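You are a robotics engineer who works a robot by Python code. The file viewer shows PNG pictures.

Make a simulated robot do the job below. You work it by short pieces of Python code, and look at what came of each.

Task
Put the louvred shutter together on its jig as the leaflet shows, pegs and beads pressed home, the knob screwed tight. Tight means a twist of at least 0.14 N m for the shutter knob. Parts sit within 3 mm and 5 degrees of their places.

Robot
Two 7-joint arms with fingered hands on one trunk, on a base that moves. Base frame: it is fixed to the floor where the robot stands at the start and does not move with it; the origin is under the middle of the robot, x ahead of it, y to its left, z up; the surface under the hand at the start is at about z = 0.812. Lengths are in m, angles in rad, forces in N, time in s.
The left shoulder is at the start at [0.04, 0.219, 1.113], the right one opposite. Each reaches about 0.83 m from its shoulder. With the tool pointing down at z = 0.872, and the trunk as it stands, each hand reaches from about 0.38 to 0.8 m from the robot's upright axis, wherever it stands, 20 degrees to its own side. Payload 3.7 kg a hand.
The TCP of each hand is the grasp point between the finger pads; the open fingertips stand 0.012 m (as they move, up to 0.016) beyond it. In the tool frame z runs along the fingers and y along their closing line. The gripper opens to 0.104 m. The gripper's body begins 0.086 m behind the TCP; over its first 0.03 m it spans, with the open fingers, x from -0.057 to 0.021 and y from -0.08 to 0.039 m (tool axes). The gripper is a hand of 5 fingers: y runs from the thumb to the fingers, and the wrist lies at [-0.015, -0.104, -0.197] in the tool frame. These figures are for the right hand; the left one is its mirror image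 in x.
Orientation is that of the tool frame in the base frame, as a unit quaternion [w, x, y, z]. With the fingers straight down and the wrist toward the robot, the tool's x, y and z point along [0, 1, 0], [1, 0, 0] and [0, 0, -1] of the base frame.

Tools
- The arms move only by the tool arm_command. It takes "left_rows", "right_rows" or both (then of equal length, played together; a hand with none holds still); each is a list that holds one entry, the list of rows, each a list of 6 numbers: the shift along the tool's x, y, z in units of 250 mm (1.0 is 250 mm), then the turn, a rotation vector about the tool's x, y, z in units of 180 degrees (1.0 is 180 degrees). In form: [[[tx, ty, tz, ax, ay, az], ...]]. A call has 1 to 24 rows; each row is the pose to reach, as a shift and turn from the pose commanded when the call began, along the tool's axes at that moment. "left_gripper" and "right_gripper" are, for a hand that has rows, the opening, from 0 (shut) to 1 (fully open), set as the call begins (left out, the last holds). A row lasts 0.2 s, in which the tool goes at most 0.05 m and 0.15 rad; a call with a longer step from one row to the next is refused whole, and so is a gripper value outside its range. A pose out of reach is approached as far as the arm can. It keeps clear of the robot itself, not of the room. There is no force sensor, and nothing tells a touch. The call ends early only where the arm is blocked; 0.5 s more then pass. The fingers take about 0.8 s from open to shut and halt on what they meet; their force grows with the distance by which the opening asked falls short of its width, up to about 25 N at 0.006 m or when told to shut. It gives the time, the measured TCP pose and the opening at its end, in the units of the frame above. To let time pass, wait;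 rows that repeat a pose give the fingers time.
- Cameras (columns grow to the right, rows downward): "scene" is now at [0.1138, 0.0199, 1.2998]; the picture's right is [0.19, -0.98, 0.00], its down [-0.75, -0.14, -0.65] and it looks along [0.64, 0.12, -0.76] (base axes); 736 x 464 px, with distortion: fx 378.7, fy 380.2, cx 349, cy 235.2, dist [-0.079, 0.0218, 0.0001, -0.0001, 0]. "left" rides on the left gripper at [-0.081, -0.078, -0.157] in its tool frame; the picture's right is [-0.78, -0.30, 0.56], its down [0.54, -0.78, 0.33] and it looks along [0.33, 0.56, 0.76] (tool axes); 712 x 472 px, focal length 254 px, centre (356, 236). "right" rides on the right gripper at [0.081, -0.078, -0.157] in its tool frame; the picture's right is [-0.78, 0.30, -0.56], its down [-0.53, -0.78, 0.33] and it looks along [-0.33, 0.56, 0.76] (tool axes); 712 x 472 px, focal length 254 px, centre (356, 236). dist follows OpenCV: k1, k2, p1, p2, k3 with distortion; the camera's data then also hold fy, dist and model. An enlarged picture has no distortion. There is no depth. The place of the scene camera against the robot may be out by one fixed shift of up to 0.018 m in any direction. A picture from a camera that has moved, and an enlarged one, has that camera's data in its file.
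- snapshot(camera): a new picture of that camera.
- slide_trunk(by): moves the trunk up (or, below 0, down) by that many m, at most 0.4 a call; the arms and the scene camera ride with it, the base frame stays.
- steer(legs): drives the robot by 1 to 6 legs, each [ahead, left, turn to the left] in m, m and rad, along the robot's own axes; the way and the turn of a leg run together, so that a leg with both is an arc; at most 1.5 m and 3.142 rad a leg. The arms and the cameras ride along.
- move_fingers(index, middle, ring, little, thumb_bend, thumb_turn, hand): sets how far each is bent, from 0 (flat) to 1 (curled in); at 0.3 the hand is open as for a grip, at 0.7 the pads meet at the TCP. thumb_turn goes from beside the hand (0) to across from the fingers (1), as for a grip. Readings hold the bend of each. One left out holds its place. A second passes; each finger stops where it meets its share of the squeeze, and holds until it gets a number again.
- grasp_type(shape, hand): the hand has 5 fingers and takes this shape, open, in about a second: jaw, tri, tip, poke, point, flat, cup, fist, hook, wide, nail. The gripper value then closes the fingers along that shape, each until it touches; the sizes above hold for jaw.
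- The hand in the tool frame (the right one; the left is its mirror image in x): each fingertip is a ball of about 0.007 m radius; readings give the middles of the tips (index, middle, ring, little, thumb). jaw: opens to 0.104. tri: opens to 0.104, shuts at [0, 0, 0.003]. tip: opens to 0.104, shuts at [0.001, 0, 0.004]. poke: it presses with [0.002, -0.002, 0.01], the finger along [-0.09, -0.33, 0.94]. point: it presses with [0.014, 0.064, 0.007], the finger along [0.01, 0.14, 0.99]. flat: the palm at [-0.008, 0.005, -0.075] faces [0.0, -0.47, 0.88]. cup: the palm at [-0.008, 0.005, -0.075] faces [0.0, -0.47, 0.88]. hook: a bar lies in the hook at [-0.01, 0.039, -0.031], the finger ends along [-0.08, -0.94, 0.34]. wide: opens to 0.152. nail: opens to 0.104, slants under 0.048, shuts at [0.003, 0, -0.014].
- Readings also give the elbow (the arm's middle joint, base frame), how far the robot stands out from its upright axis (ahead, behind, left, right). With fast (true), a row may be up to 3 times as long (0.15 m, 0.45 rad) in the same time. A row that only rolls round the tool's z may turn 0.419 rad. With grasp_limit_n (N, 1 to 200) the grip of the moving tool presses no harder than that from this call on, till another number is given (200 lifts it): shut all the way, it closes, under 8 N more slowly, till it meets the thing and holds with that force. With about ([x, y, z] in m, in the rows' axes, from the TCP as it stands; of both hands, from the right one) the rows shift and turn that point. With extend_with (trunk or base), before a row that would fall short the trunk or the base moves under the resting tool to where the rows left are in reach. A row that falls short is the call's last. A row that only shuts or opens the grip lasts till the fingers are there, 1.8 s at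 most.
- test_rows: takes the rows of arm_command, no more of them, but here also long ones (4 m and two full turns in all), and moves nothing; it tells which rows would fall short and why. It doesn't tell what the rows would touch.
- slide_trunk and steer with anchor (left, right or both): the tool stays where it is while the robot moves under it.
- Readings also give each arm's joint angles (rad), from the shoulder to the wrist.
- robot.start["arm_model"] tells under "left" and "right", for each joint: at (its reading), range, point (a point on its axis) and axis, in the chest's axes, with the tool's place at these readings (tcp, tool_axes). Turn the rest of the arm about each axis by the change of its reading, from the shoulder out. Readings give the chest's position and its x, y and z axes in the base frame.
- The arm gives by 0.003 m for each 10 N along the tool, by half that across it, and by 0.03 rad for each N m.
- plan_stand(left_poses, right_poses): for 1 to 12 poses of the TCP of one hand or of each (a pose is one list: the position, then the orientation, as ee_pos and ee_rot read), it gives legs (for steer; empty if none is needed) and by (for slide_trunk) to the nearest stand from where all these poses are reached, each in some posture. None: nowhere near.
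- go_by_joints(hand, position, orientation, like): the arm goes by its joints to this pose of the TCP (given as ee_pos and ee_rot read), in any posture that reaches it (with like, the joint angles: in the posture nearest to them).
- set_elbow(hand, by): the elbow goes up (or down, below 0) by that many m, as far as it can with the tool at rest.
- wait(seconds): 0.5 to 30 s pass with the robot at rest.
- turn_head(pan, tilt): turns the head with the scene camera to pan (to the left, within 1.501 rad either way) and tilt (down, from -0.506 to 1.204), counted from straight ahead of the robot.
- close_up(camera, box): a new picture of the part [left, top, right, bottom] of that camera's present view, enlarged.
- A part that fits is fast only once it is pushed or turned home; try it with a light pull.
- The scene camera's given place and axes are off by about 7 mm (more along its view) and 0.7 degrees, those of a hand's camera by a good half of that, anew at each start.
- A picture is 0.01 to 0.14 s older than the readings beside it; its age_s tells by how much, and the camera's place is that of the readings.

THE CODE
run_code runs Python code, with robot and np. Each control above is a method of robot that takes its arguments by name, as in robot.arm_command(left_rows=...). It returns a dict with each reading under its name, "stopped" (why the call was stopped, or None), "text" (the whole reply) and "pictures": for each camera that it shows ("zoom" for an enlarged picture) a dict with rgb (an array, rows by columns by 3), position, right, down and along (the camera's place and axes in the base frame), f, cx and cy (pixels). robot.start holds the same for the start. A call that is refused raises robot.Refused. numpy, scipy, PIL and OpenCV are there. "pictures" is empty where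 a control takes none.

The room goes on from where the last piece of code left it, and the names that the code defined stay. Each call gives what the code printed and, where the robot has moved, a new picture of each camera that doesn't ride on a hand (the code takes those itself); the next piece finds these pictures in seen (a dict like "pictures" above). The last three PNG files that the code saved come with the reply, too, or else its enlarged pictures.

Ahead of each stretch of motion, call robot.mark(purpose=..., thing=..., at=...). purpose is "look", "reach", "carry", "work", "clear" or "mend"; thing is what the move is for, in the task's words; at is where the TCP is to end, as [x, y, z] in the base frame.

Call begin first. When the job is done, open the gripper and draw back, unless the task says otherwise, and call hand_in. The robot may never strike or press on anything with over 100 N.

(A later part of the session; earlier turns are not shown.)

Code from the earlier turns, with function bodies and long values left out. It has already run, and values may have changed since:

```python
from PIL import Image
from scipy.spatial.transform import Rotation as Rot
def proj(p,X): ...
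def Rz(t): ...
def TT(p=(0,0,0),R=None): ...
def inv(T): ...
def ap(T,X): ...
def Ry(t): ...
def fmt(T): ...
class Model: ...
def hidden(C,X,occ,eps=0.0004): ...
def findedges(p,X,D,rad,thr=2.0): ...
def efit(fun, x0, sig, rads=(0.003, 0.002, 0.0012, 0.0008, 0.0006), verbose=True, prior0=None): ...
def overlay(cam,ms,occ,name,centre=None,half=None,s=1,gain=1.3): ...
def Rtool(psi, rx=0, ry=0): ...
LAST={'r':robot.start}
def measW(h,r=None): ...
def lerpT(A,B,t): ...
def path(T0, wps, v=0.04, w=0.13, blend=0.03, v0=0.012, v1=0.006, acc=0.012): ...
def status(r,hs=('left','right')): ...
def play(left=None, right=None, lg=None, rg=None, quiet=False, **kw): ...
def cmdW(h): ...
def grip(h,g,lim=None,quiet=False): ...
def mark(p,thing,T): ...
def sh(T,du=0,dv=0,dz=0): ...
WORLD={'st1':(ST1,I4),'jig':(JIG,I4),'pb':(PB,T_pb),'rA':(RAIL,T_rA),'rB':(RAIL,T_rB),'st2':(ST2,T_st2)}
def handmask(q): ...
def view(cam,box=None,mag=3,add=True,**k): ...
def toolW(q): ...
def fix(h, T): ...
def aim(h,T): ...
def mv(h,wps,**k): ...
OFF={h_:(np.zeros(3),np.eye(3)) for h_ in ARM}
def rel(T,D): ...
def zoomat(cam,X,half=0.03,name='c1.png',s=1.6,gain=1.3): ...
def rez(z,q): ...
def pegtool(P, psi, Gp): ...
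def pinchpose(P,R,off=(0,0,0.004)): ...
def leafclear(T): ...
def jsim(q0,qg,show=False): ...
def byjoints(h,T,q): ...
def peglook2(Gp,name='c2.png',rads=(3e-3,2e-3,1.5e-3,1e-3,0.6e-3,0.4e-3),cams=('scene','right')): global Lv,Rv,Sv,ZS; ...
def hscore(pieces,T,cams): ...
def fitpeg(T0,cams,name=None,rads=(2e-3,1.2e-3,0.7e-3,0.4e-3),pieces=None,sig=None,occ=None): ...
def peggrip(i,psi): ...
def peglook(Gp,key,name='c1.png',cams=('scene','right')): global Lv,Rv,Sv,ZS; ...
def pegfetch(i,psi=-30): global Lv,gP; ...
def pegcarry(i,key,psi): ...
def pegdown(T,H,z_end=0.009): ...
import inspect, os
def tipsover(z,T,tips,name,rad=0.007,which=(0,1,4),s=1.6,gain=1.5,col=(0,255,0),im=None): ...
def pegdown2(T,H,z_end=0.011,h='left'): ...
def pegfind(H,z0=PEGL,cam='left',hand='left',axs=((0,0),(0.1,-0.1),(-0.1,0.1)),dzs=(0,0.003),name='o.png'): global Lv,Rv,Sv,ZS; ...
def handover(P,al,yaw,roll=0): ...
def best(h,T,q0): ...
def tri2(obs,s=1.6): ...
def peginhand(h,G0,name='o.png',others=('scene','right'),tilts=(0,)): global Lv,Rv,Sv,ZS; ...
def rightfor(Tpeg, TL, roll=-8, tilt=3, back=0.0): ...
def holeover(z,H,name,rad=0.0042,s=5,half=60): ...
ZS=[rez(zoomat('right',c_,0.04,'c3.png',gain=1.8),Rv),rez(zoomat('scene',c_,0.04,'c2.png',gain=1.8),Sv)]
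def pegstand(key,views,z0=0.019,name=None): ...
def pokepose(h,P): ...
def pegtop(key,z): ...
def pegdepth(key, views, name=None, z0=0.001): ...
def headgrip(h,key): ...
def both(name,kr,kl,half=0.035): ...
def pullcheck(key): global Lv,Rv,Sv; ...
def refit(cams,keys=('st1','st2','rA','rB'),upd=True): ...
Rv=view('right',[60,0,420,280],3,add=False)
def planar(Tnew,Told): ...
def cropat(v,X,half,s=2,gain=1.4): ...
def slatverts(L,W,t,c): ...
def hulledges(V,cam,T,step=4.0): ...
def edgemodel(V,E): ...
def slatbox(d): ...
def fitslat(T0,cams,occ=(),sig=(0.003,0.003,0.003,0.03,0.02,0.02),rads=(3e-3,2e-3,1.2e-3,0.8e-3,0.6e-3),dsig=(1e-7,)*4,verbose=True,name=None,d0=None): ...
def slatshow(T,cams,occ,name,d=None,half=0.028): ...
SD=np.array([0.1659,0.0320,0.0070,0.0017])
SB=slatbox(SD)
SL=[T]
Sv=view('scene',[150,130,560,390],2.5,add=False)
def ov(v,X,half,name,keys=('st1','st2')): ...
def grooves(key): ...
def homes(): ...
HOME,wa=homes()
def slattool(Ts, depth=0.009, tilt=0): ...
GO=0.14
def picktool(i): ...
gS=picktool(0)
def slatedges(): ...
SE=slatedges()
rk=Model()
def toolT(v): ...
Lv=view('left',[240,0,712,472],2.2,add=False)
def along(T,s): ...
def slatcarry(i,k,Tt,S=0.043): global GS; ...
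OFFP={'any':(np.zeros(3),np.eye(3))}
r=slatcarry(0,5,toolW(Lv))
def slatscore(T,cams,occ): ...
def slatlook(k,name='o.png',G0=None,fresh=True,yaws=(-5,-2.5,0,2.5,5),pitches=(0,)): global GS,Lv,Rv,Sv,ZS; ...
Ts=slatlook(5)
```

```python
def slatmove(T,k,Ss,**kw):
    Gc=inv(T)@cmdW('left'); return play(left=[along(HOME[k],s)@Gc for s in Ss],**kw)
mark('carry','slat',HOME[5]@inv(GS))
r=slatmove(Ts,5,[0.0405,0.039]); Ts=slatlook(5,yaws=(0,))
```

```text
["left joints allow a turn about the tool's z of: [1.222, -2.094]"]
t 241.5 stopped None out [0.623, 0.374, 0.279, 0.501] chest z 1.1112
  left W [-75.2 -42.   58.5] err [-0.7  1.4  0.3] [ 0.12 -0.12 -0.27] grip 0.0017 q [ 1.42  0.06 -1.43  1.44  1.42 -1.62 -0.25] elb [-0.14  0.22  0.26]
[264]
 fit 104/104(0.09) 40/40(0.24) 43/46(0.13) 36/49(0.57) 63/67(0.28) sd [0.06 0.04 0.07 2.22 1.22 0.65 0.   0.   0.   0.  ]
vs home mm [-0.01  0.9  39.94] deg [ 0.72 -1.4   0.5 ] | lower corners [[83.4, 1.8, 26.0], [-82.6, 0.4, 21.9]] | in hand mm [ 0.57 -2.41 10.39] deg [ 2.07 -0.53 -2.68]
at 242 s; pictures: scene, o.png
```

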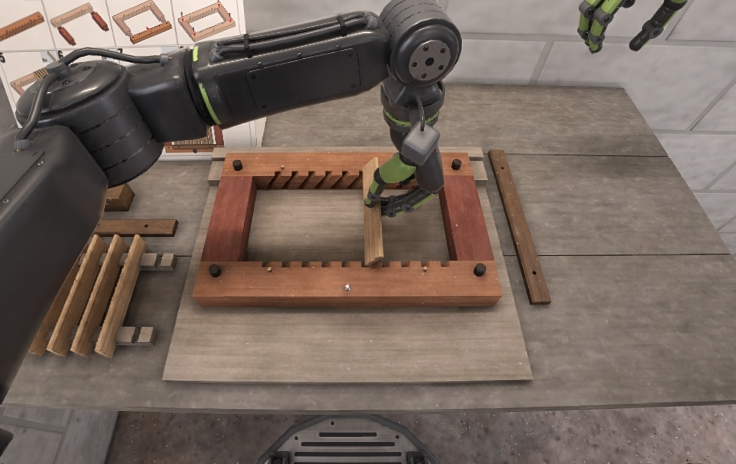

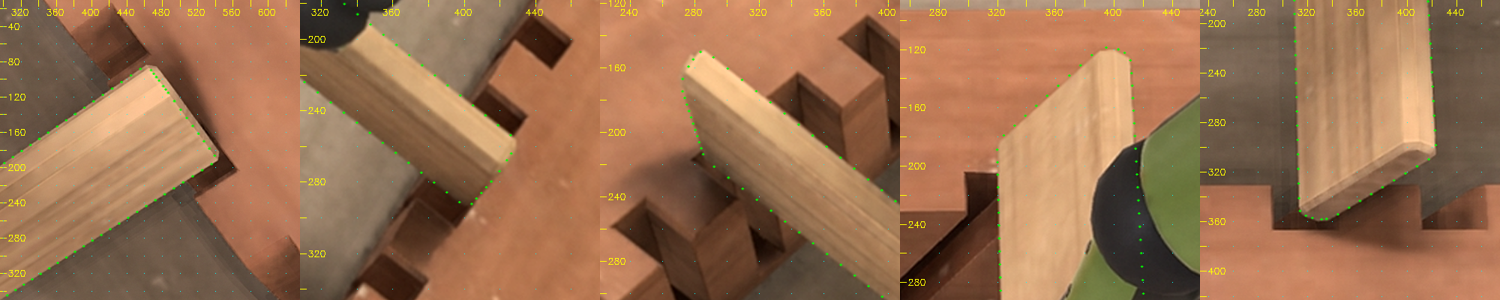

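```python
mark('work','slat',HOME[5]@inv(GS))
r=slatmove(Ts,5,[0.037,0.033,0.028,0.021,0.013,0.007]); print(r['left_fingertips']); Ts=slatlook(5,yaws=(0,2))
```

```text
["left joints allow a turn about the tool's z of: [1.222, -2.269]"]
t 243.1 stopped None out [0.623, 0.374, 0.295, 0.501] chest z 1.1108
  left W [-74.6 -24.1  30.4] err [-0.2  1.1 -0.4] [0.18 0.22 0.21] grip 0.0017 q [ 1.38  0.12 -1.47  1.46  1.42 -1.57 -0.27] elb [-0.15  0.23  0.24]
[[-0.0092, 0.0073, 0.0037], [0.0087, 0.0072, 0.0037], [0.0247, -0.0035, -0.0662], [0.0365, -0.0052, -0.0702], [-0.0005, -0.0102, 0.0032]]
[208, 208]
 fit 92/92(0.10) 32/32(0.25) 31/32(0.18) 31/36(0.61) 45/46(0.32) sd [0.09 0.05 0.09 2.41 1.61 0.82 0.   0.   0.   0.  ]
vs home mm [ 0.5  -0.47  7.3 ] deg [ 0.02  0.14 -0.03] | lower corners [[83.5, -0.5, -8.9], [-82.5, -0.4, -8.5]] | in hand mm [ 0.67 -2.85 10.22] deg [ 2.12 -0.28 -2.48]
at 243 s; pictures: scene, o.png
```

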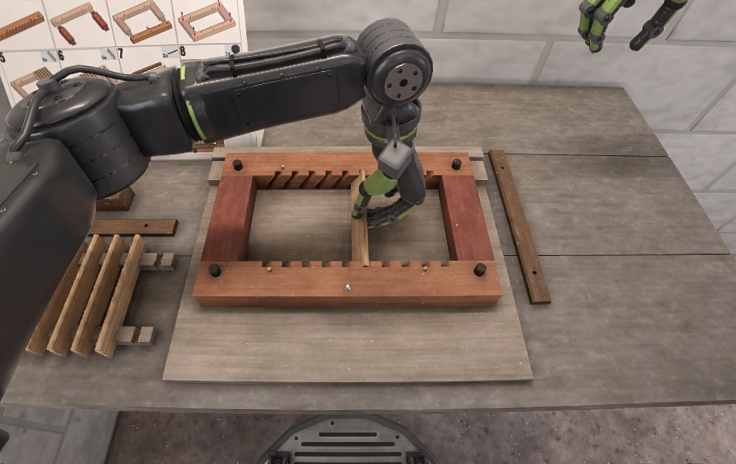

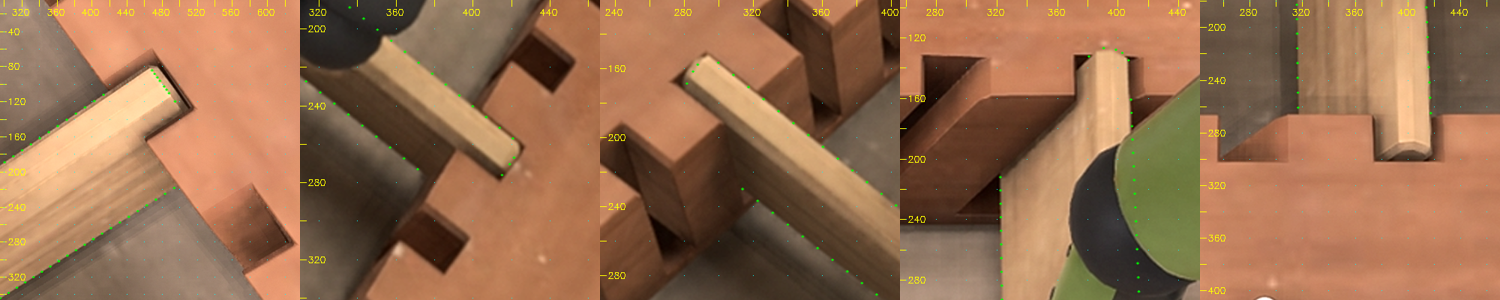

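```python
mark('clear','slat',cmdW('left')@TT([0,0,-0.03]))
r=grip('left',GO); print(r['left_fingertips']); Ts=slatlook(5,G0=inv(toolW(Lv))@along(HOME[5],0.002),yaws=(0,))
```

```text
["left joints allow a turn about the tool's z of: [1.222, -2.269]"]
t 244.4 stopped None out [0.623, 0.374, 0.295, 0.501] chest z 1.1108
  left W [-74.6 -24.5  30.1] err [-0.2  0.7 -0.7] [0.18 0.22 0.21] grip 0.0136 q [ 1.38  0.12 -1.47  1.46  1.42 -1.57 -0.27] elb [-0.15  0.23  0.24]
[[-0.0092, 0.0147, 0.0039], [0.0084, 0.0145, 0.0046], [0.0243, -0.0063, -0.0578], [0.0373, -0.008, -0.0644], [0.0006, -0.0166, 0.0027]]
[187]
 fit 87/87(0.11) 17/21(0.14) 22/25(0.18) 34/42(0.42) 46/47(0.23) sd [2.   0.06 0.1  2.42 1.88 0.97 0.   0.   0.   0.  ]
vs home mm [-0.02 -0.27 -0.26] deg [ 0.84 -0.14 -0.05] | lower corners [[83.0, -0.1, -16.0], [-83.0, 0.0, -16.5]] | in hand mm [ 0.12 -3.84 17.75] deg [ 2.95 -0.01 -2.48]
at 244 s; pictures: scene, o.png
```

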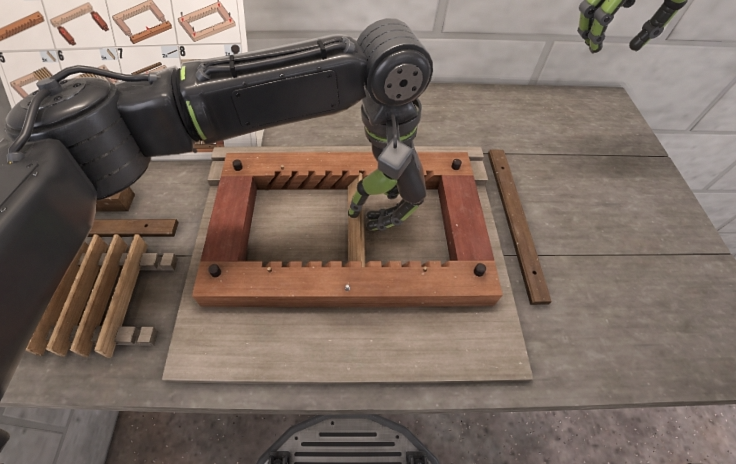

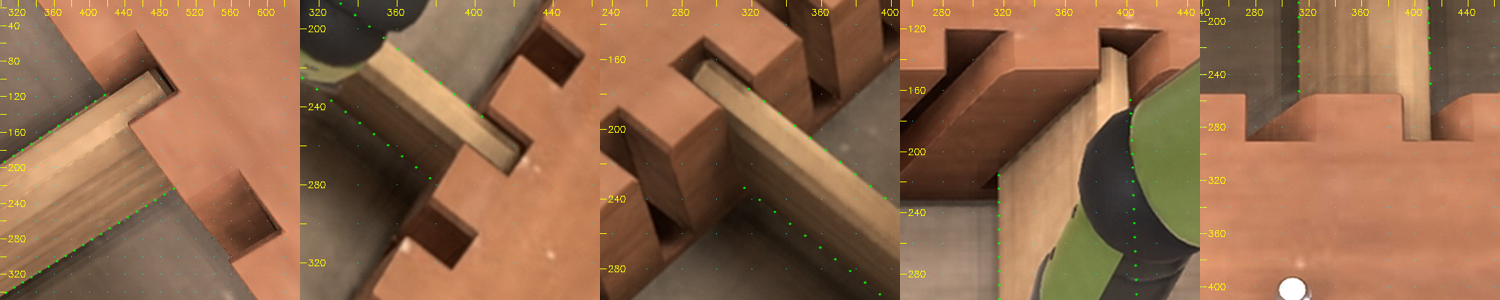

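```python
WORLD['h5']=(SB,HOME[5]); OFFK=(np.array([0.0,-0.0015,0.0]),np.eye(3))
def slatfetch(i,back=0.028):
    global Lv,OFFK
    C=cmdW('left'); gS=picktool(i); OFF['left']=OFFK; mark('reach','slat',gS)
    a=C@TT([0,0,-back]); a[2,3]=max(a[2,3],0.056)
    w1=lerpT(a,gS,0.25); w1[2,3]=0.085; w2=aim('left',sh(gS,0.004,-0.02,0.058))
    p=path(C,[(a,0.02),w1,w2,(aim('left',sh(gS,0,0,0.023)),0.016)],v=0.047,w=0.14,acc=0.014)
    r=play(left=p)
    Lv=view('left',[240,0,712,472],2.2,add=False); print(rel(toolT(Lv),gS),'| reading',rel(measW('left'),gS)); fix('left',toolT(Lv)); OFFK=((OFF['left'][0]+OFFK[0])/2,np.eye(3))
    if np.abs(toolT(Lv)[:3,3]-measW('left')[:3,3]).max()>0.004: raise RuntimeError('fix doubtful')
    r=mv('left',[(sh(gS,0,0,0.013),0.009),(gS,0.009)],quiet=True)
    r=grip('left',0.0,lim=12); print(r['left_fingertips'])
    Lv=view('left',[240,0,712,472],2.2,add=False,verbose=False); print(rel(toolT(Lv),gS))
    return r
def slatcarry(i,k,Tt,S=0.046):
    global GS
    GS=inv(Tt)@SL[i]; GS=TT([GS[0,3],-0.0024,GS[2,3]],GROT); WORLD.pop('s%d'%i,None); C=cmdW('left'); OFF['left']=OFFP['any']
    tl=lambda T:aim('left',T@inv(GS)); hv=tl(along(HOME[k],S)); pre=tl(along(HOME[k],S+0.026)); up=sh(C,0,0,0.068)
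    mark('carry','slat',HOME[k]@inv(GS))
    p=path(C,[(sh(C,0,0,0.022),0.014),(sh(up,0.004,-0.012,0),0.03),(pre,0.047),(hv,0.014)],v=0.047,w=0.14,acc=0.014)
    low=[(ap(T@GS,slatverts(*SD))) for T in p]; lo=min(V[:,2].min() for V in low[:-3] if V[:,1].min()<0.2); print('rows',len(p),'lowest over frame',lo); assert lo>0.052
    return play(left=p)
GROT=Rot.from_rotvec(np.radians([1.5,-0.5,-1.5])).as_matrix()@Rtool(-90).T; OFFP['any']=(np.array([0.0015,-0.0012,0.0008]),np.eye(3))
r=slatfetch(1); assert r['left_grip_width']>0.001
r=slatcarry(1,6,toolW(Lv)); print(r['left_fingertips']); Ts=slatlook(6,yaws=(-3,0,3))
```

```text
["left joints allow a turn about the tool's z of: [2.618, -1.222]"]
t 247.9 stopped None out [0.622, 0.374, 0.601, 0.499] chest z 1.1107
  left W [-187.3  299.2   43.4] err [-1.3 -0.9 -0.7] [ 0.11 -0.03  0.19] grip 0.0136 q [ 0.92  1.54 -1.11  2.08  2.07 -1.12 -1.21] elb [-0.43  0.54  0.29]
  left patches 174 (0.43) edges 910/1047 (0.27 px) shiftW [-2.98 -0.55 -0.14] [-0.02 -0.09 -0.09] vs patch only [-0.1  0.1 -0.2  0.1  0.6 -0.2] sd [0.07 0.05 0.04 0.11 0.21 0.12]
off mm [-1.34  0.11 22.29] deg [ 0.09 -0.08  0.07] | reading off mm [-1.31 -2.39 22.26] deg [ 0.11 -0.03  0.19]
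  offset [ 1.3 -1.6  0.7] [-0.09  0.08 -0.07]
["left joints allow a turn about the tool's z of: [2.618, -0.873]"]
t 250.2 stopped None out [0.622, 0.374, 0.6, 0.499] chest z 1.1107
  left W [-183.9  300.    22.6] err [0.8 0.  0.8] [ 0.2  -0.1   0.26] grip 0.003 q [ 0.88  1.52 -1.14  2.05  2.04 -1.08 -1.25] elb [-0.43  0.54  0.29]
[[-0.0093, 0.0083, 0.0035], [0.0084, 0.009, 0.0036], [0.0251, -0.0071, -0.0589], [0.0353, -0.0075, -0.0664], [0.0, -0.0079, 0.0025]]
off mm [1.64 0.73 0.11] deg [ 0.1  -0.06  0.05]
rows 14 lowest over frame 0.0612987255567103
["left joints allow a turn about the tool's z of: [0.873, -1.92]"]
t 254.1 stopped None out [0.623, 0.373, 0.273, 0.501] chest z 1.112
  left W [-74.3 -74.   63. ] err [-0.1 -0.6 -1.1] [0.11 0.14 0.01] grip 0.0027 q [ 1.48 -0.04 -1.5   1.32  1.49 -1.56 -0.24] elb [-0.14  0.19  0.27]
[[-0.0093, 0.0083, 0.0035], [0.009, 0.0091, 0.0029], [0.0252, -0.0041, -0.0657], [0.0368, -0.0047, -0.0709], [0.0, -0.0079, 0.0025]]
[259, 258, 135]
 fit 103/104(0.15) 34/34(0.15) 45/47(0.14) 35/48(0.43) 67/68(0.28) sd [0.06 0.04 0.06 2.15 1.13 0.61 0.   0.   0.   0.  ]
vs home mm [ 1.37 -2.23 45.94] deg [ 1.06 -0.92 -1.17] | lower corners [[84.6, -3.7, 31.3], [-81.3, -0.2, 28.6]] | in hand mm [ 0.96 -1.08 11.07] deg [ 2.42  0.43 -0.37]
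at 254 s; pictures: scene, o.png
```

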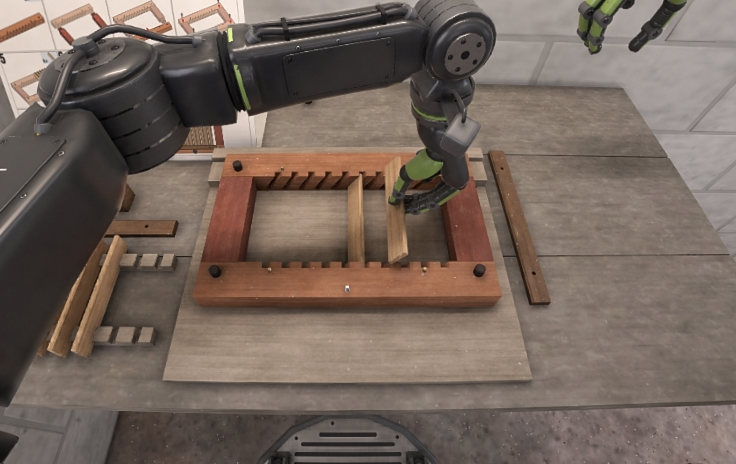

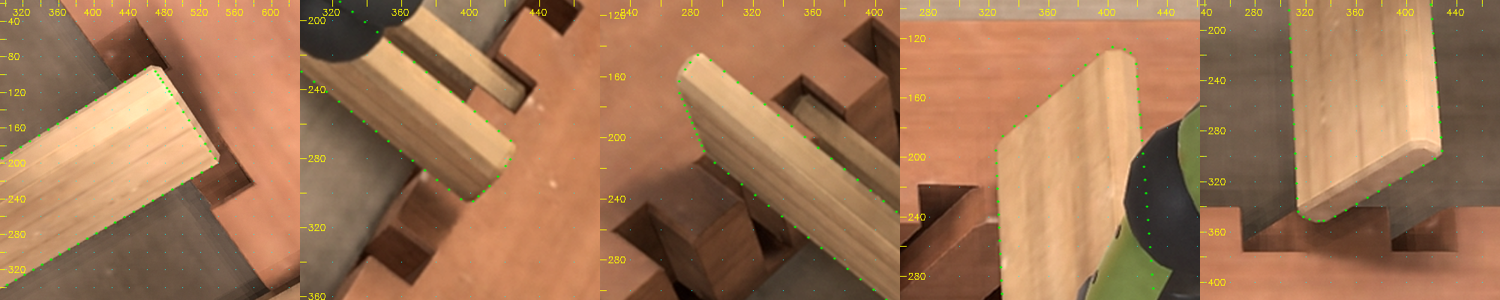

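```python
def slatput(k,Ts,Send=0.005,g=GO):
    mark('work','slat',HOME[k]@inv(GS))
    for it in range(3):
        r=slatmove(Ts,k,[0.042,0.039] if it==0 else [0.039],quiet=True); Ts=slatlook(k,yaws=(0,),name='c1.png')
        c=ap(inv(HOME[k])@Ts,[[0.083,0,-0.016],[-0.083,0,-0.016]])
        if abs(c[:,0].mean())<0.0016 and np.abs(c[:,1]).max()<0.0028: break
    else: raise RuntimeError('not aligned')
    Ss=[s for s in (0.0365,0.033,0.028,0.021,0.013) if s>Send+0.003]+[Send]
    r=slatmove(Ts,k,Ss); Ts=slatlook(k,G0=GS,yaws=(0,),name='c2.png'); D=inv(HOME[k])@Ts
    if abs(D[2,3]-Send)>0.003 or np.abs(ap(D,[[0.083,0,-0.016],[-0.083,0,-0.016]])[:,1]).max()>0.002: raise RuntimeError('not in')
    mark('clear','slat',cmdW('left')@TT([0,0,-0.03]))
    r=grip('left',g,quiet=True); Ts=slatlook(k,G0=inv(toolW(Lv))@along(HOME[k],0.001),yaws=(0,)); WORLD['h%d'%k]=(SB,HOME[k])
    return Ts
Ts=slatput(6,Ts)
```

```text
[267]
 fit 104/106(0.13) 34/34(0.07) 47/48(0.15) 37/47(0.33) 64/65(0.19) sd [0.05 0.04 0.06 2.18 1.1  0.63 0.   0.   0.   0.  ]
vs home mm [ 0.23  1.11 39.25] deg [0.1  0.04 0.  ] | lower corners [[83.2, 1.1, 23.2], [-82.8, 1.1, 23.3]] | in hand mm [ 0.97 -1.03 11.1 ] deg [ 2.42  0.4  -0.34]
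["left joints allow a turn about the tool's z of: [1.047, -2.094]"]
t 256.6 stopped None out [0.623, 0.373, 0.279, 0.502] chest z 1.112
  left W [-74.4 -49.6  30.5] err [ 1.3 -0.9 -0.6] [-0.24  0.08  0.06] grip 0.0019 q [ 1.42  0.06 -1.52  1.41  1.44 -1.5  -0.22] elb [-0.15  0.22  0.25]
[200]
 fit 88/88(0.22) 27/28(0.12) 33/35(0.22) 28/31(0.40) 47/48(0.18) sd [0.19 0.05 0.08 2.43 1.5  0.84 0.   0.   0.   0.  ]
vs home mm [-1.28  0.09  5.75] deg [-0.82  2.66 -0.11] | lower corners [[80.9, -0.3, -14.1], [-84.9, 0.0, -6.4]] | in hand mm [ 0.09 -1.38 11.19] deg [ 2.05 -2.26 -0.25]
[187]
 fit 87/87(0.26) 19/20(0.31) 20/23(0.31) 36/41(0.48) 47/47(0.21) sd [2.   0.06 0.1  2.48 1.93 1.1  0.   0.   0.   0.  ]
vs home mm [ 0.06 -0.02 -0.44] deg [ 0.91 -0.18 -0.09] | lower corners [[83.1, 0.1, -16.2], [-82.9, 0.4, -16.7]] | in hand mm [ 1.42 -1.59 17.13] deg [ 3.76  0.63 -0.25]
at 258 s; pictures: scene, c1.png, c2.png, o.png
```

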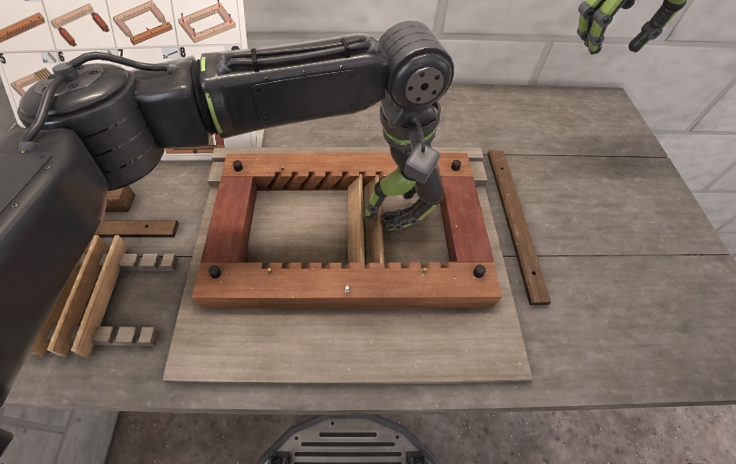

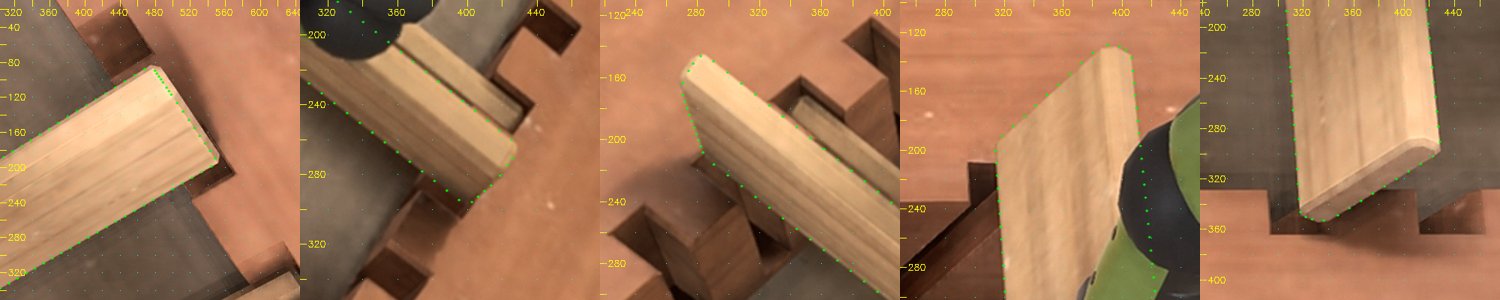

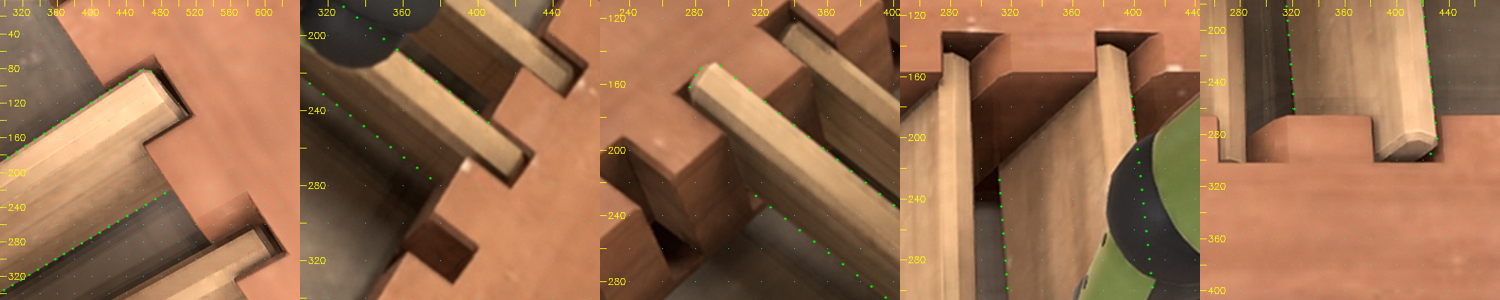

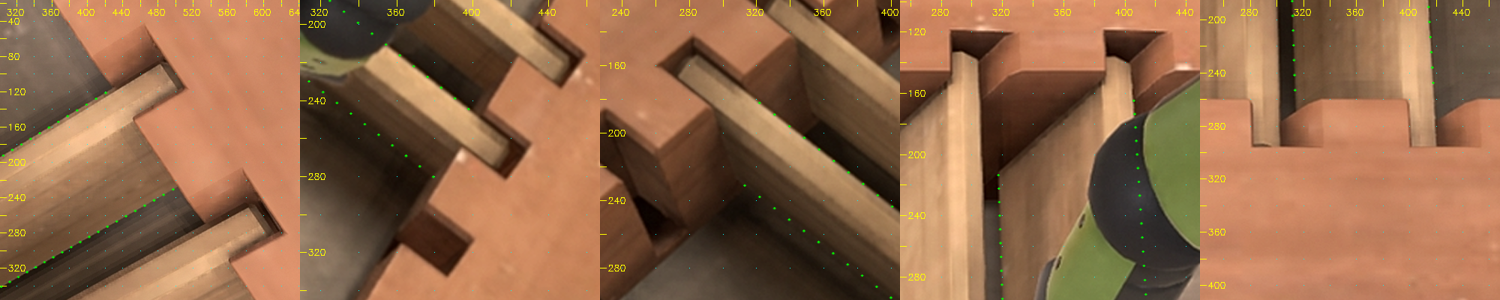

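```python
GROT=Rot.from_rotvec(np.radians([2.0,0,-1.0])).as_matrix()@Rtool(-90).T; OFFP['any']=(np.array([0.0010,0.0003,0.0010]),np.eye(3))
def slatmove(T,k,Ss,**kw):
    Gc=inv(T)@cmdW('left'); return play(left=[sh(along(HOME[k],s),0.0004,0,0)@Gc for s in Ss],**kw)
r=slatfetch(2); assert r['left_grip_width']>0.001
r=slatcarry(2,7,toolW(Lv)); print(r['left_fingertips']); Ts=slatlook(7,yaws=(-3,0,3))
Ts=slatput(7,Ts,0.006)
```

```text
["left joints allow a turn about the tool's z of: [2.443, -1.396]"]
t 261.6 stopped None out [0.622, 0.373, 0.599, 0.499] chest z 1.115
  left W [-187.4  330.4   43.7] err [-2.  -0.6 -0.9] [-0.02 -0.13 -0.03] grip 0.0142 q [ 0.98  1.59 -1.19  2.01  2.13 -1.15 -1.34] elb [-0.44  0.54  0.3 ]
  left patches 156 (0.42) edges 772/1125 (0.62 px) shiftW [-1.25  0.22 -1.24] [ 0.03 -0.02 -0.06] vs patch only [-0.1  0.1 -0.2 -0.   0.3 -0.1] sd [0.08 0.05 0.05 0.12 0.22 0.13]
off mm [-0.96 -0.18 21.72] deg [-0.06 -0.15  0.03] | reading off mm [-1.38 -2.19 22.49] deg [-0.02 -0.13 -0.03]
  offset [ 1.6 -1.4  1.6] [ 0.06  0.15 -0.03]
["left joints allow a turn about the tool's z of: [2.443, -0.873]"]
t 263.8 stopped None out [0.622, 0.373, 0.599, 0.499] chest z 1.115
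  left W [-184.9  331.2   22.6] err [-0.4  0.  -0.3] [-0.08 -0.28 -0.01] grip 0.0019 q [ 0.94  1.56 -1.22  1.98  2.11 -1.11 -1.37] elb [-0.44  0.54  0.3 ]
[[-0.0081, 0.008, 0.004], [0.0079, 0.0082, 0.0045], [0.0251, -0.007, -0.0582], [0.0354, -0.0078, -0.0656], [0.0003, -0.0092, 0.0031]]
off mm [0.98 0.1  1.16] deg [-0.05 -0.16  0.02]
rows 15 lowest over frame 0.061710743794251025
["left joints allow a turn about the tool's z of: [0.698, -1.745]"]
t 267.9 stopped None out [0.623, 0.372, 0.276, 0.502] chest z 1.1135
  left W [-74.1 -96.1  63. ] err [ 1.1  2.4 -2.3] [-0.22 -0.12  0.1 ] grip 0.0016 q [ 1.52 -0.1  -1.55  1.25  1.54 -1.51 -0.23] elb [-0.14  0.17  0.29]
[[-0.0081, 0.008, 0.004], [0.0079, 0.0082, 0.0045], [0.0251, -0.0035, -0.0663], [0.0373, -0.006, -0.0704], [0.0003, -0.0092, 0.0031]]
[240, 243, 99]
 fit 83/101(0.26) 32/33(0.14) 47/49(0.21) 40/53(0.31) 64/67(0.22) sd [0.09 0.04 0.06 2.15 1.02 0.63 0.   0.   0.   0.  ]
vs home mm [ 0.41  0.15 44.13] deg [-0.23  0.79 -1.56] | lower corners [[83.1, -2.2, 27.0], [-82.8, 2.3, 29.3]] | in hand mm [ 1.5  -1.62 11.94] deg [ 2.05 -0.94  0.67]
[239]
 fit 89/96(0.36) 27/28(0.18) 43/45(0.19) 43/54(0.30) 62/68(0.16) sd [0.08 0.04 0.06 2.2  1.   0.63 0.   0.   0.   0.  ]
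vs home mm [ 0.65 -0.01 39.67] deg [ 0.26 -0.06 -0.25] | lower corners [[83.7, -0.3, 23.8], [-82.3, 0.4, 23.6]] | in hand mm [ 1.42 -1.63 11.84] deg [ 2.01 -0.97  0.65]
["left joints allow a turn about the tool's z of: [0.873, -1.92]"]
t 270.2 stopped None out [0.623, 0.372, 0.272, 0.502] chest z 1.1135
  left W [-76.6 -75.3  33.3] err [-0.9  1.1 -0.1] [-0.22  0.15 -0.05] grip 0.0013 q [ 1.47 -0.03 -1.59  1.34  1.47 -1.46 -0.19] elb [-0.14  0.19  0.27]
[188]
 fit 81/83(0.21) 24/24(0.16) 30/31(0.23) 25/39(0.76) 46/47(0.29) sd [0.15 0.05 0.08 2.48 1.35 0.82 0.   0.   0.   0.  ]
vs home mm [-1.09  0.28  6.96] deg [-0.09  0.13 -0.11] | lower corners [[81.9, 0.1, -9.2], [-84.1, 0.4, -8.9]] | in hand mm [ 0.8  -1.47 11.87] deg [ 2.22 -0.81  0.87]
[188]
 fit 86/86(0.17) 19/23(0.27) 14/24(0.32) 40/40(0.46) 47/47(0.14) sd [2.   0.06 0.09 2.39 1.72 1.05 0.   0.   0.   0.  ]
vs home mm [ 0.24  0.07 -0.39] deg [ 0.95 -0.16 -0.09] | lower corners [[83.3, 0.2, -16.2], [-82.7, 0.5, -16.6]] | in hand mm [ 1.79 -1.   19.54] deg [ 3.22 -0.52  0.9 ]
at 272 s; pictures: scene, c1.png, c2.png, o.png
```

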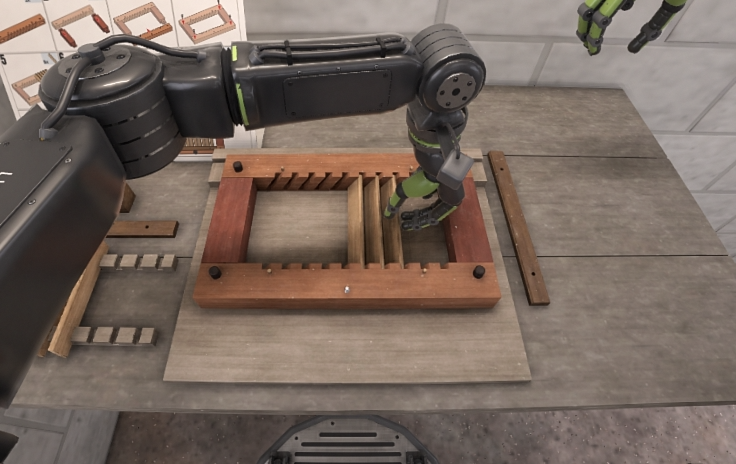

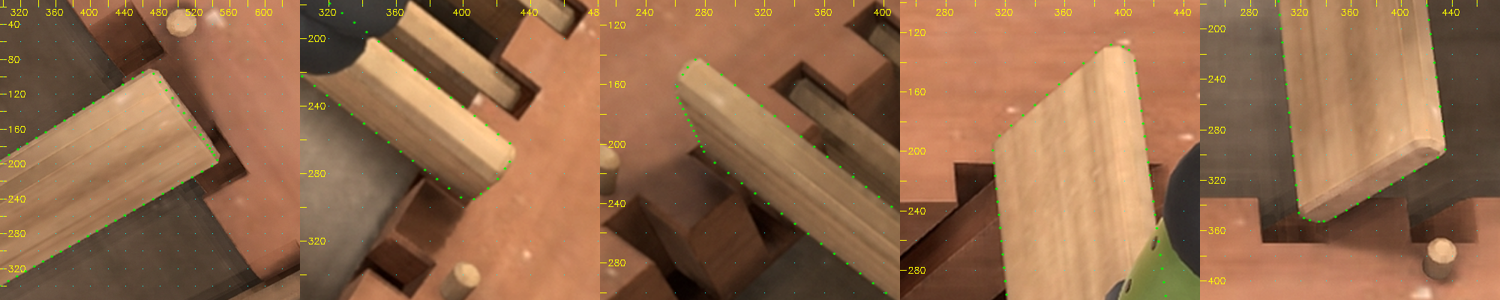

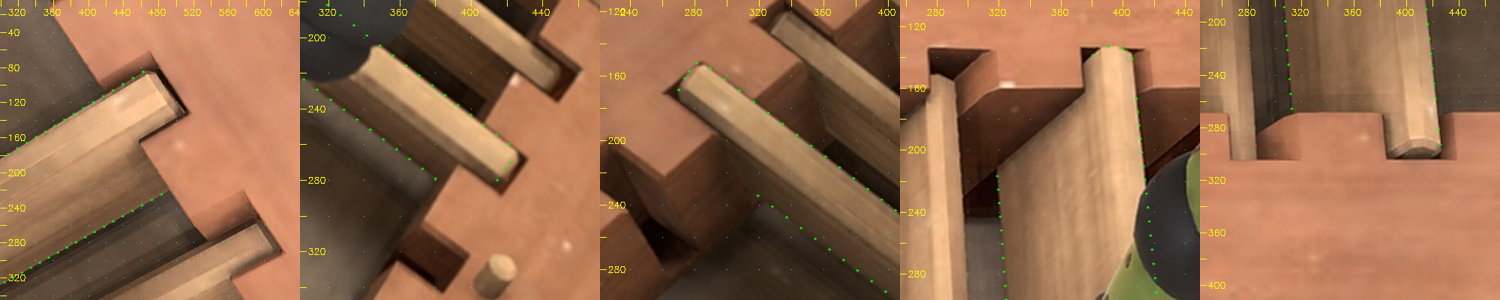

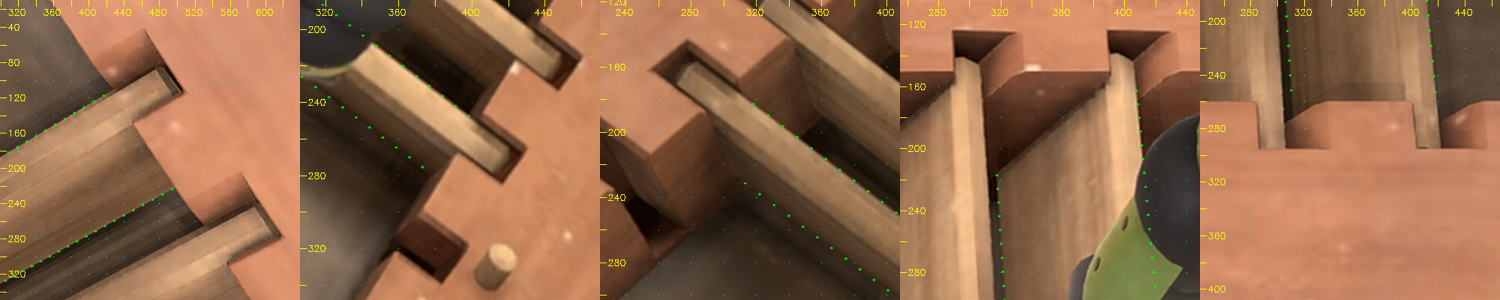

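```python
FK=['st1','st2','rA','rB']
def framefit(upd=True):
    global Lv,Rv,Sv,HOME
    Lv=view('left',[240,40,712,472],2.2,add=False,use=['jig'],verbose=False); Rv=view('right',[60,0,420,280],3,add=False,use=['jig'],verbose=False); Sv=view('scene',[150,130,560,390],2.5,add=False,use=['jig'],verbose=False)
    c0=np.array([-0.075,0,0]); D=lambda y:TT(c0+[y[0],y[1],0],Rz(y[2]))@TT(-c0); al=list(WORLD.values())
    x,cov=efit(lambda y:[(c,[(WORLD[k][0],D(y)@WORLD[k][1]) for k in FK],[(m,D(y)@T) if k in FK or k[0]=='h' else (m,T) for k,(m,T) in WORLD.items()]) for c in (Lv,Rv,Sv)],[0,0,0],[0.002,0.002,0.01],rads=(1.5e-3,0.8e-3,0.6e-3),verbose=False)
    print('frame moved',(x[:2]*1000).round(2),np.degrees(x[2]).round(3))
    if upd:
        for k in list(WORLD):
            if k in FK or k[0]=='h': WORLD[k]=(WORLD[k][0],D(x)@WORLD[k][1])
        HOME=[D(x)@T for T in HOME]; print(fmt(WORLD['st1'][1]))
framefit(); Lv=view('left',[240,40,712,472],2.2,add=False)
```

```text
frame moved [-0.43  0.04] 0.082
mm [-0.84  1.18  0.74] deg [ 0.   -0.2   0.22]
  left patches 70 (0.27) edges 408/506 (0.54 px) shiftW [-1.17  1.14 -0.39] [ 0.    0.11 -0.02] vs patch only [-0.3  0.3  0.   0.8  1.1 -0.6] sd [0.15 0.15 0.08 0.51 0.65 0.36]
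at 272 s; pictures: 2305_zoom.png, 2306_zoom.png, 2307_zoom.png
```

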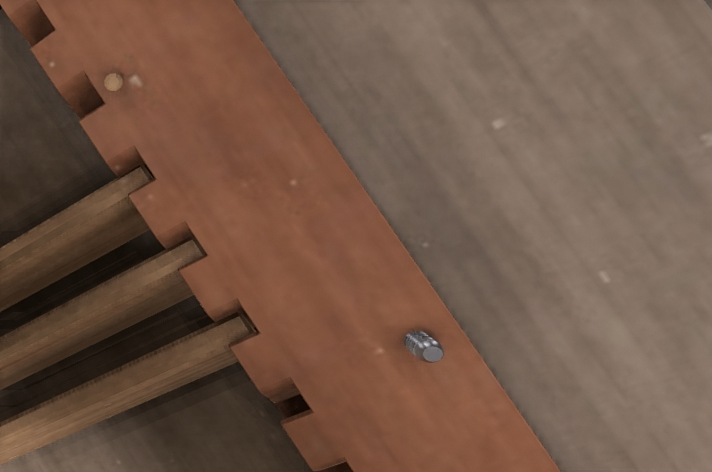

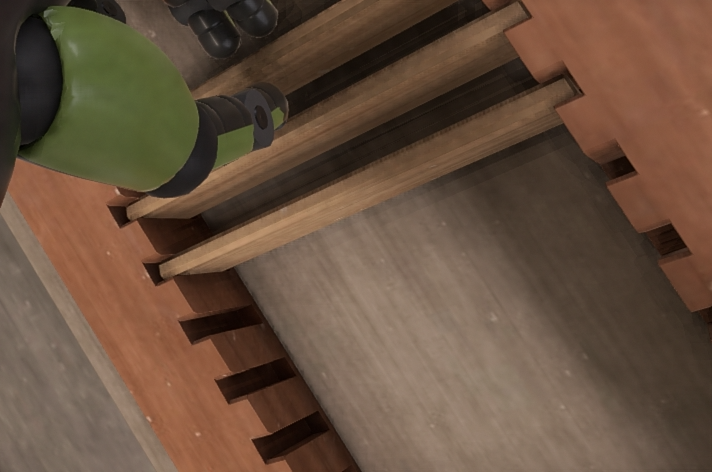

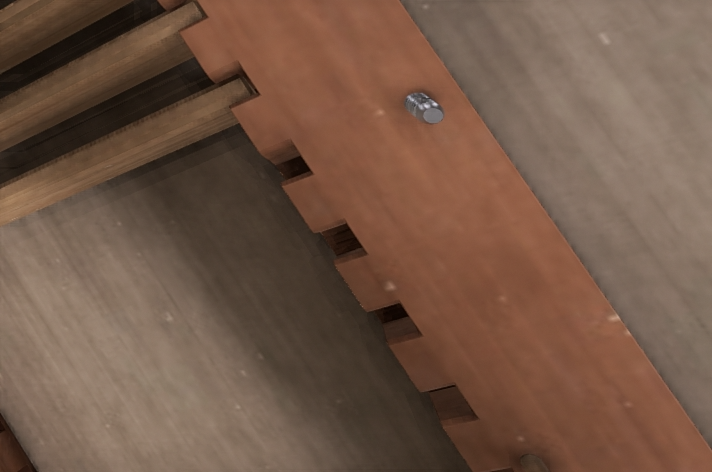

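```python
GROT=Rot.from_rotvec(np.radians([2.1,-0.3,-0.5])).as_matrix()@Rtool(-90).T
r=slatfetch(3); assert r['left_grip_width']>0.0008
r=slatcarry(3,8,toolW(Lv)); print(r['left_fingertips']); Ts=slatlook(8,yaws=(-3,0,3))
Ts=slatput(8,Ts,0.012)
```

```text
["left joints allow a turn about the tool's z of: [2.269, -1.571]"]
t 275.8 stopped None out [0.622, 0.374, 0.597, 0.499] chest z 1.1126
  left W [-184.9  362.3   44.3] err [-0.1  0.  -0.7] [-0.01 -0.01 -0.26] grip 0.0133 q [ 1.12  1.61 -1.32  1.92  2.17 -1.22 -1.44] elb [-0.45  0.54  0.3 ]
  left patches 149 (0.41) edges 998/1150 (0.49 px) shiftW [-2.7   0.97  0.73] [-0.05 -0.04 -0.11] vs patch only [-0.   0.1 -0.1  0.   0.2 -0.1] sd [0.08 0.05 0.05 0.13 0.21 0.13]
off mm [ 1.16  0.79 23.  ] deg [ 0.03 -0.11 -0.13] | reading off mm [ 1.1  -1.45 23.27] deg [-0.01 -0.01 -0.26]
  offset [-0.  -2.3  1. ] [-0.03  0.11  0.13]
["left joints allow a turn about the tool's z of: [2.443, -1.047]"]
t 278.1 stopped None out [0.622, 0.374, 0.597, 0.499] chest z 1.1126
  left W [-186.8  360.8   22.7] err [-0.8 -0.7  0.7] [ 0.01 -0.24 -0.39] grip 0.0011 q [ 1.08  1.6  -1.35  1.92  2.16 -1.16 -1.47] elb [-0.45  0.54  0.3 ]
[[-0.0093, 0.0072, 0.0056], [0.0077, 0.0069, 0.0043], [0.0247, -0.0067, -0.0608], [0.0358, -0.0077, -0.0649], [0.0002, -0.0111, 0.0034]]
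off mm [-1.1 -0.5  1.5] deg [ 0.02 -0.17 -0.13]
rows 16 lowest over frame 0.060641934624141074
["left joints allow a turn about the tool's z of: [0.524, -1.571]"]
t 282.5 stopped None out [0.623, 0.373, 0.28, 0.501] chest z 1.112
  left W [ -76.6 -124.8   64.9] err [ 1.  -0.1 -0.7] [ 0.05 -0.06 -0.36] grip 0.0001 q [ 1.52 -0.19 -1.55  1.15  1.53 -1.51 -0.24] elb [-0.15  0.14  0.29]
[[-0.0093, 0.0072, 0.0056], [0.009, 0.0066, 0.0036], [0.0253, -0.0035, -0.0651], [0.0374, -0.0065, -0.071], [0.0002, -0.0111, 0.0034]]
[244, 236, 127]
 fit 92/99(0.18) 25/28(0.16) 42/43(0.24) 55/57(0.30) 66/67(0.22) sd [0.07 0.04 0.06 2.13 0.94 0.62 0.   0.   0.   0.  ]
vs home mm [ 1.29  1.63 44.77] deg [ 0.74  1.97 -0.91] | lower corners [[83.7, 0.5, 25.9], [-82.2, 3.1, 31.6]] | in hand mm [ 3.44 -2.77 12.62] deg [ 2.83 -2.55  0.18]
[241]
 fit 103/104(0.14) 26/30(0.23) 31/42(0.25) 58/58(0.22) 53/69(0.19) sd [0.07 0.04 0.06 2.09 0.95 0.63 0.   0.   0.   0.  ]
vs home mm [-2.21  0.7  39.64] deg [-0.5   1.82 -1.22] | lower corners [[80.2, -1.2, 21.0], [-85.7, 2.3, 26.3]] | in hand mm [ 2.32 -2.84 12.31] deg [ 2.3  -4.17  1.58]
[244]
 fit 87/96(0.19) 31/34(0.39) 37/40(0.24) 58/58(0.29) 67/67(0.19) sd [0.08 0.04 0.06 2.15 0.96 0.64 0.   0.   0.   0.  ]
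vs home mm [ 1.12 -0.85 39.25] deg [-0.15  0.65 -0.33] | lower corners [[83.9, -1.4, 22.3], [-82.1, -0.4, 24.2]] | in hand mm [ 2.8  -2.74 12.41] deg [ 2.1  -4.58  1.8 ]
["left joints allow a turn about the tool's z of: [0.698, -1.571]"]
t 285.1 stopped None out [0.622, 0.375, 0.276, 0.501] chest z 1.1091
  left W [ -78.8 -107.5   40.2] err [-1.1 -0.9  3.3] [-0.25 -0.09 -0.34] grip 0.0001 q [ 1.53 -0.12 -1.63  1.31  1.47 -1.42 -0.16] elb [-0.15  0.16  0.28]
[40]
 fit 19/43(1.35) 19/26(0.69) 14/24(0.74) 11/23(1.29) 9/19(1.27) sd [0.19 0.09 0.16 5.93 3.59 1.49 0.   0.   0.   0.  ]
vs home mm [ 0.91 -1.04 14.25] deg [ 0.77 -2.16 -0.24] | lower corners [[84.5, -1.2, 1.4], [-81.4, -0.5, -4.9]] | in hand mm [ 4.09 -1.43 14.38] deg [ 3.18 -2.94  1.88]
[33]
 fit 19/49(1.69) 17/29(0.96) 9/15(1.13) 8/9(0.20) 6/13(1.29) sd [0.46 0.1  0.24 6.64 4.87 1.8  0.   0.   0.   0.  ]
vs home mm [ 0.64  3.43 -1.02] deg [-0.18 -2.07  1.48] | lower corners [[84.1, 5.5, -14.0], [-81.7, 1.2, -20.0]] | in hand mm [ 2.02 -2.88 27.47] deg [ 2.67 -2.86  0.16]
at 286 s; pictures: scene, c1.png, c2.png, o.png
```

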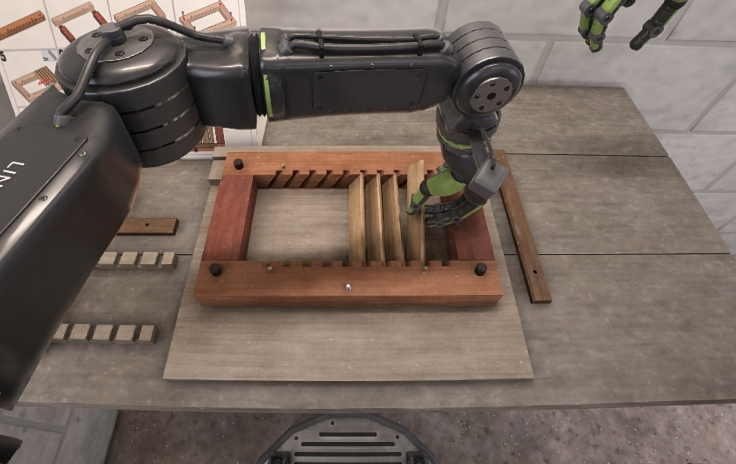

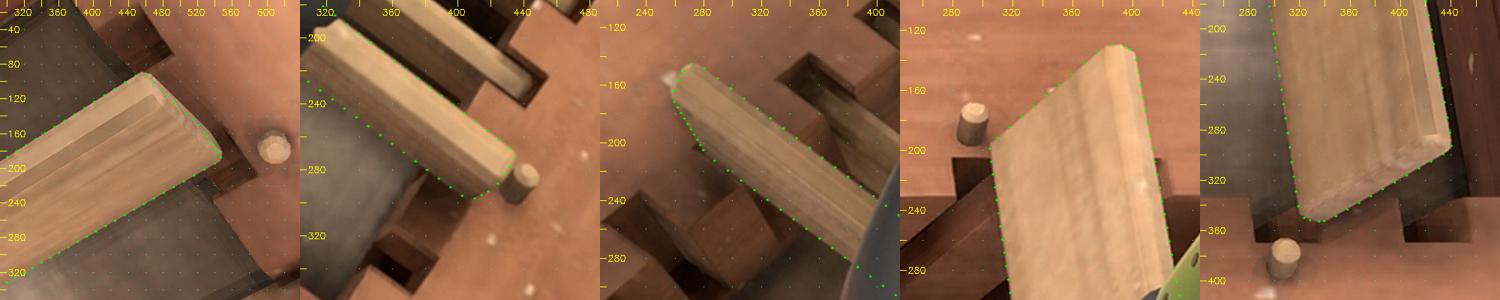

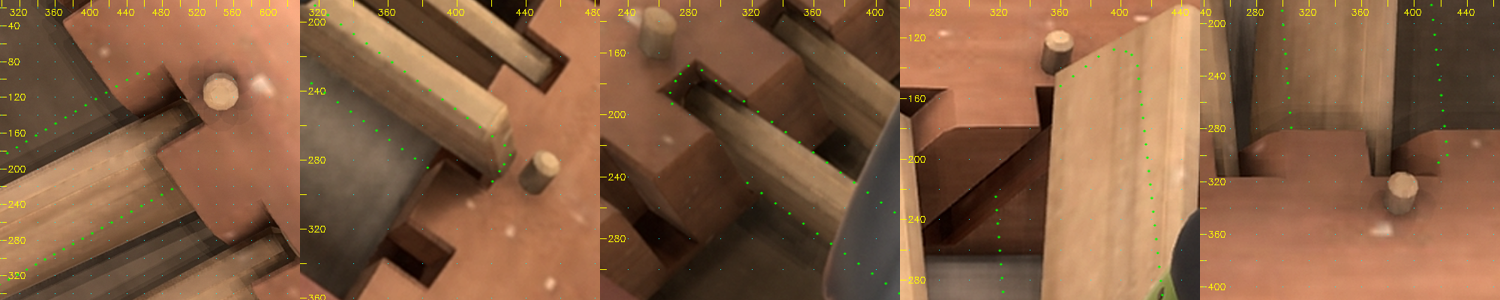

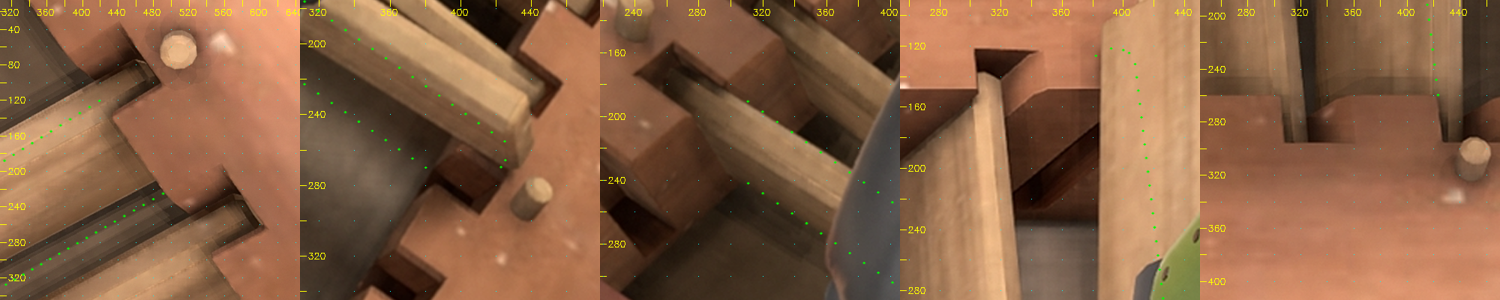

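```python
WORLD.pop('h8',None); status(LAST['r']); print(LAST['r']['left_fingertips'])
G0=inv(toolW(Lv))@along(HOME[8],0.017)@TT([0,0,0],Ry(np.radians(-12)))
Ts=slatlook(8,G0=G0,yaws=(-2,0,2),pitches=(-2,0,2))
z=zoomat('scene',[0.0,-0.10,0.04],0.05,'c1.png',gain=1.3); z=zoomat('right',[0.0,-0.10,0.04],0.04,'c2.png',gain=1.5)
```

```text
t 286.5 stopped None out [0.622, 0.376, 0.278, 0.501] chest z 1.1088
  left W [ -78.8 -103.5   40.6] err [-1.2  3.2  3.7] [-0.62 -0.08 -0.25] grip 0.0149 q [ 1.53 -0.11 -1.62  1.32  1.47 -1.42 -0.16] elb [-0.15  0.17  0.28]
  right W [  59.5 -341.9  220.2] err [-0.5 -1.9  0.2] [ 0.09 -0.14 -0.15] grip 0.0424 q [ 1.77  0.7  -1.5   0.65  2.17 -1.79 -1.47] elb [-0.21 -0.41  0.35]
[[-0.0092, 0.0147, 0.0045], [0.0087, 0.0101, 0.0023], [0.0245, -0.0061, -0.0577], [0.0366, -0.0077, -0.0651], [-0.0009, -0.0161, 0.0028]]
[54, 50, 57, 54, 61, 62, 66, 63, 59]
 fit 35/84(1.39) 17/23(0.90) 11/16(0.62) 17/26(0.81) 24/39(0.75) sd [0.47 0.08 0.15 4.39 2.6  1.35 0.   0.   0.   0.  ]
vs home mm [ 0.01  2.   15.46] deg [  0.75 -11.52   1.02] | lower corners [[84.5, 3.6, 16.4], [-78.1, 0.9, -16.8]] | in hand mm [ 2.79 -0.67 11.08] deg [3.43 6.57 0.88]
at 286 s; pictures: o.png, c1.png, c2.png
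```

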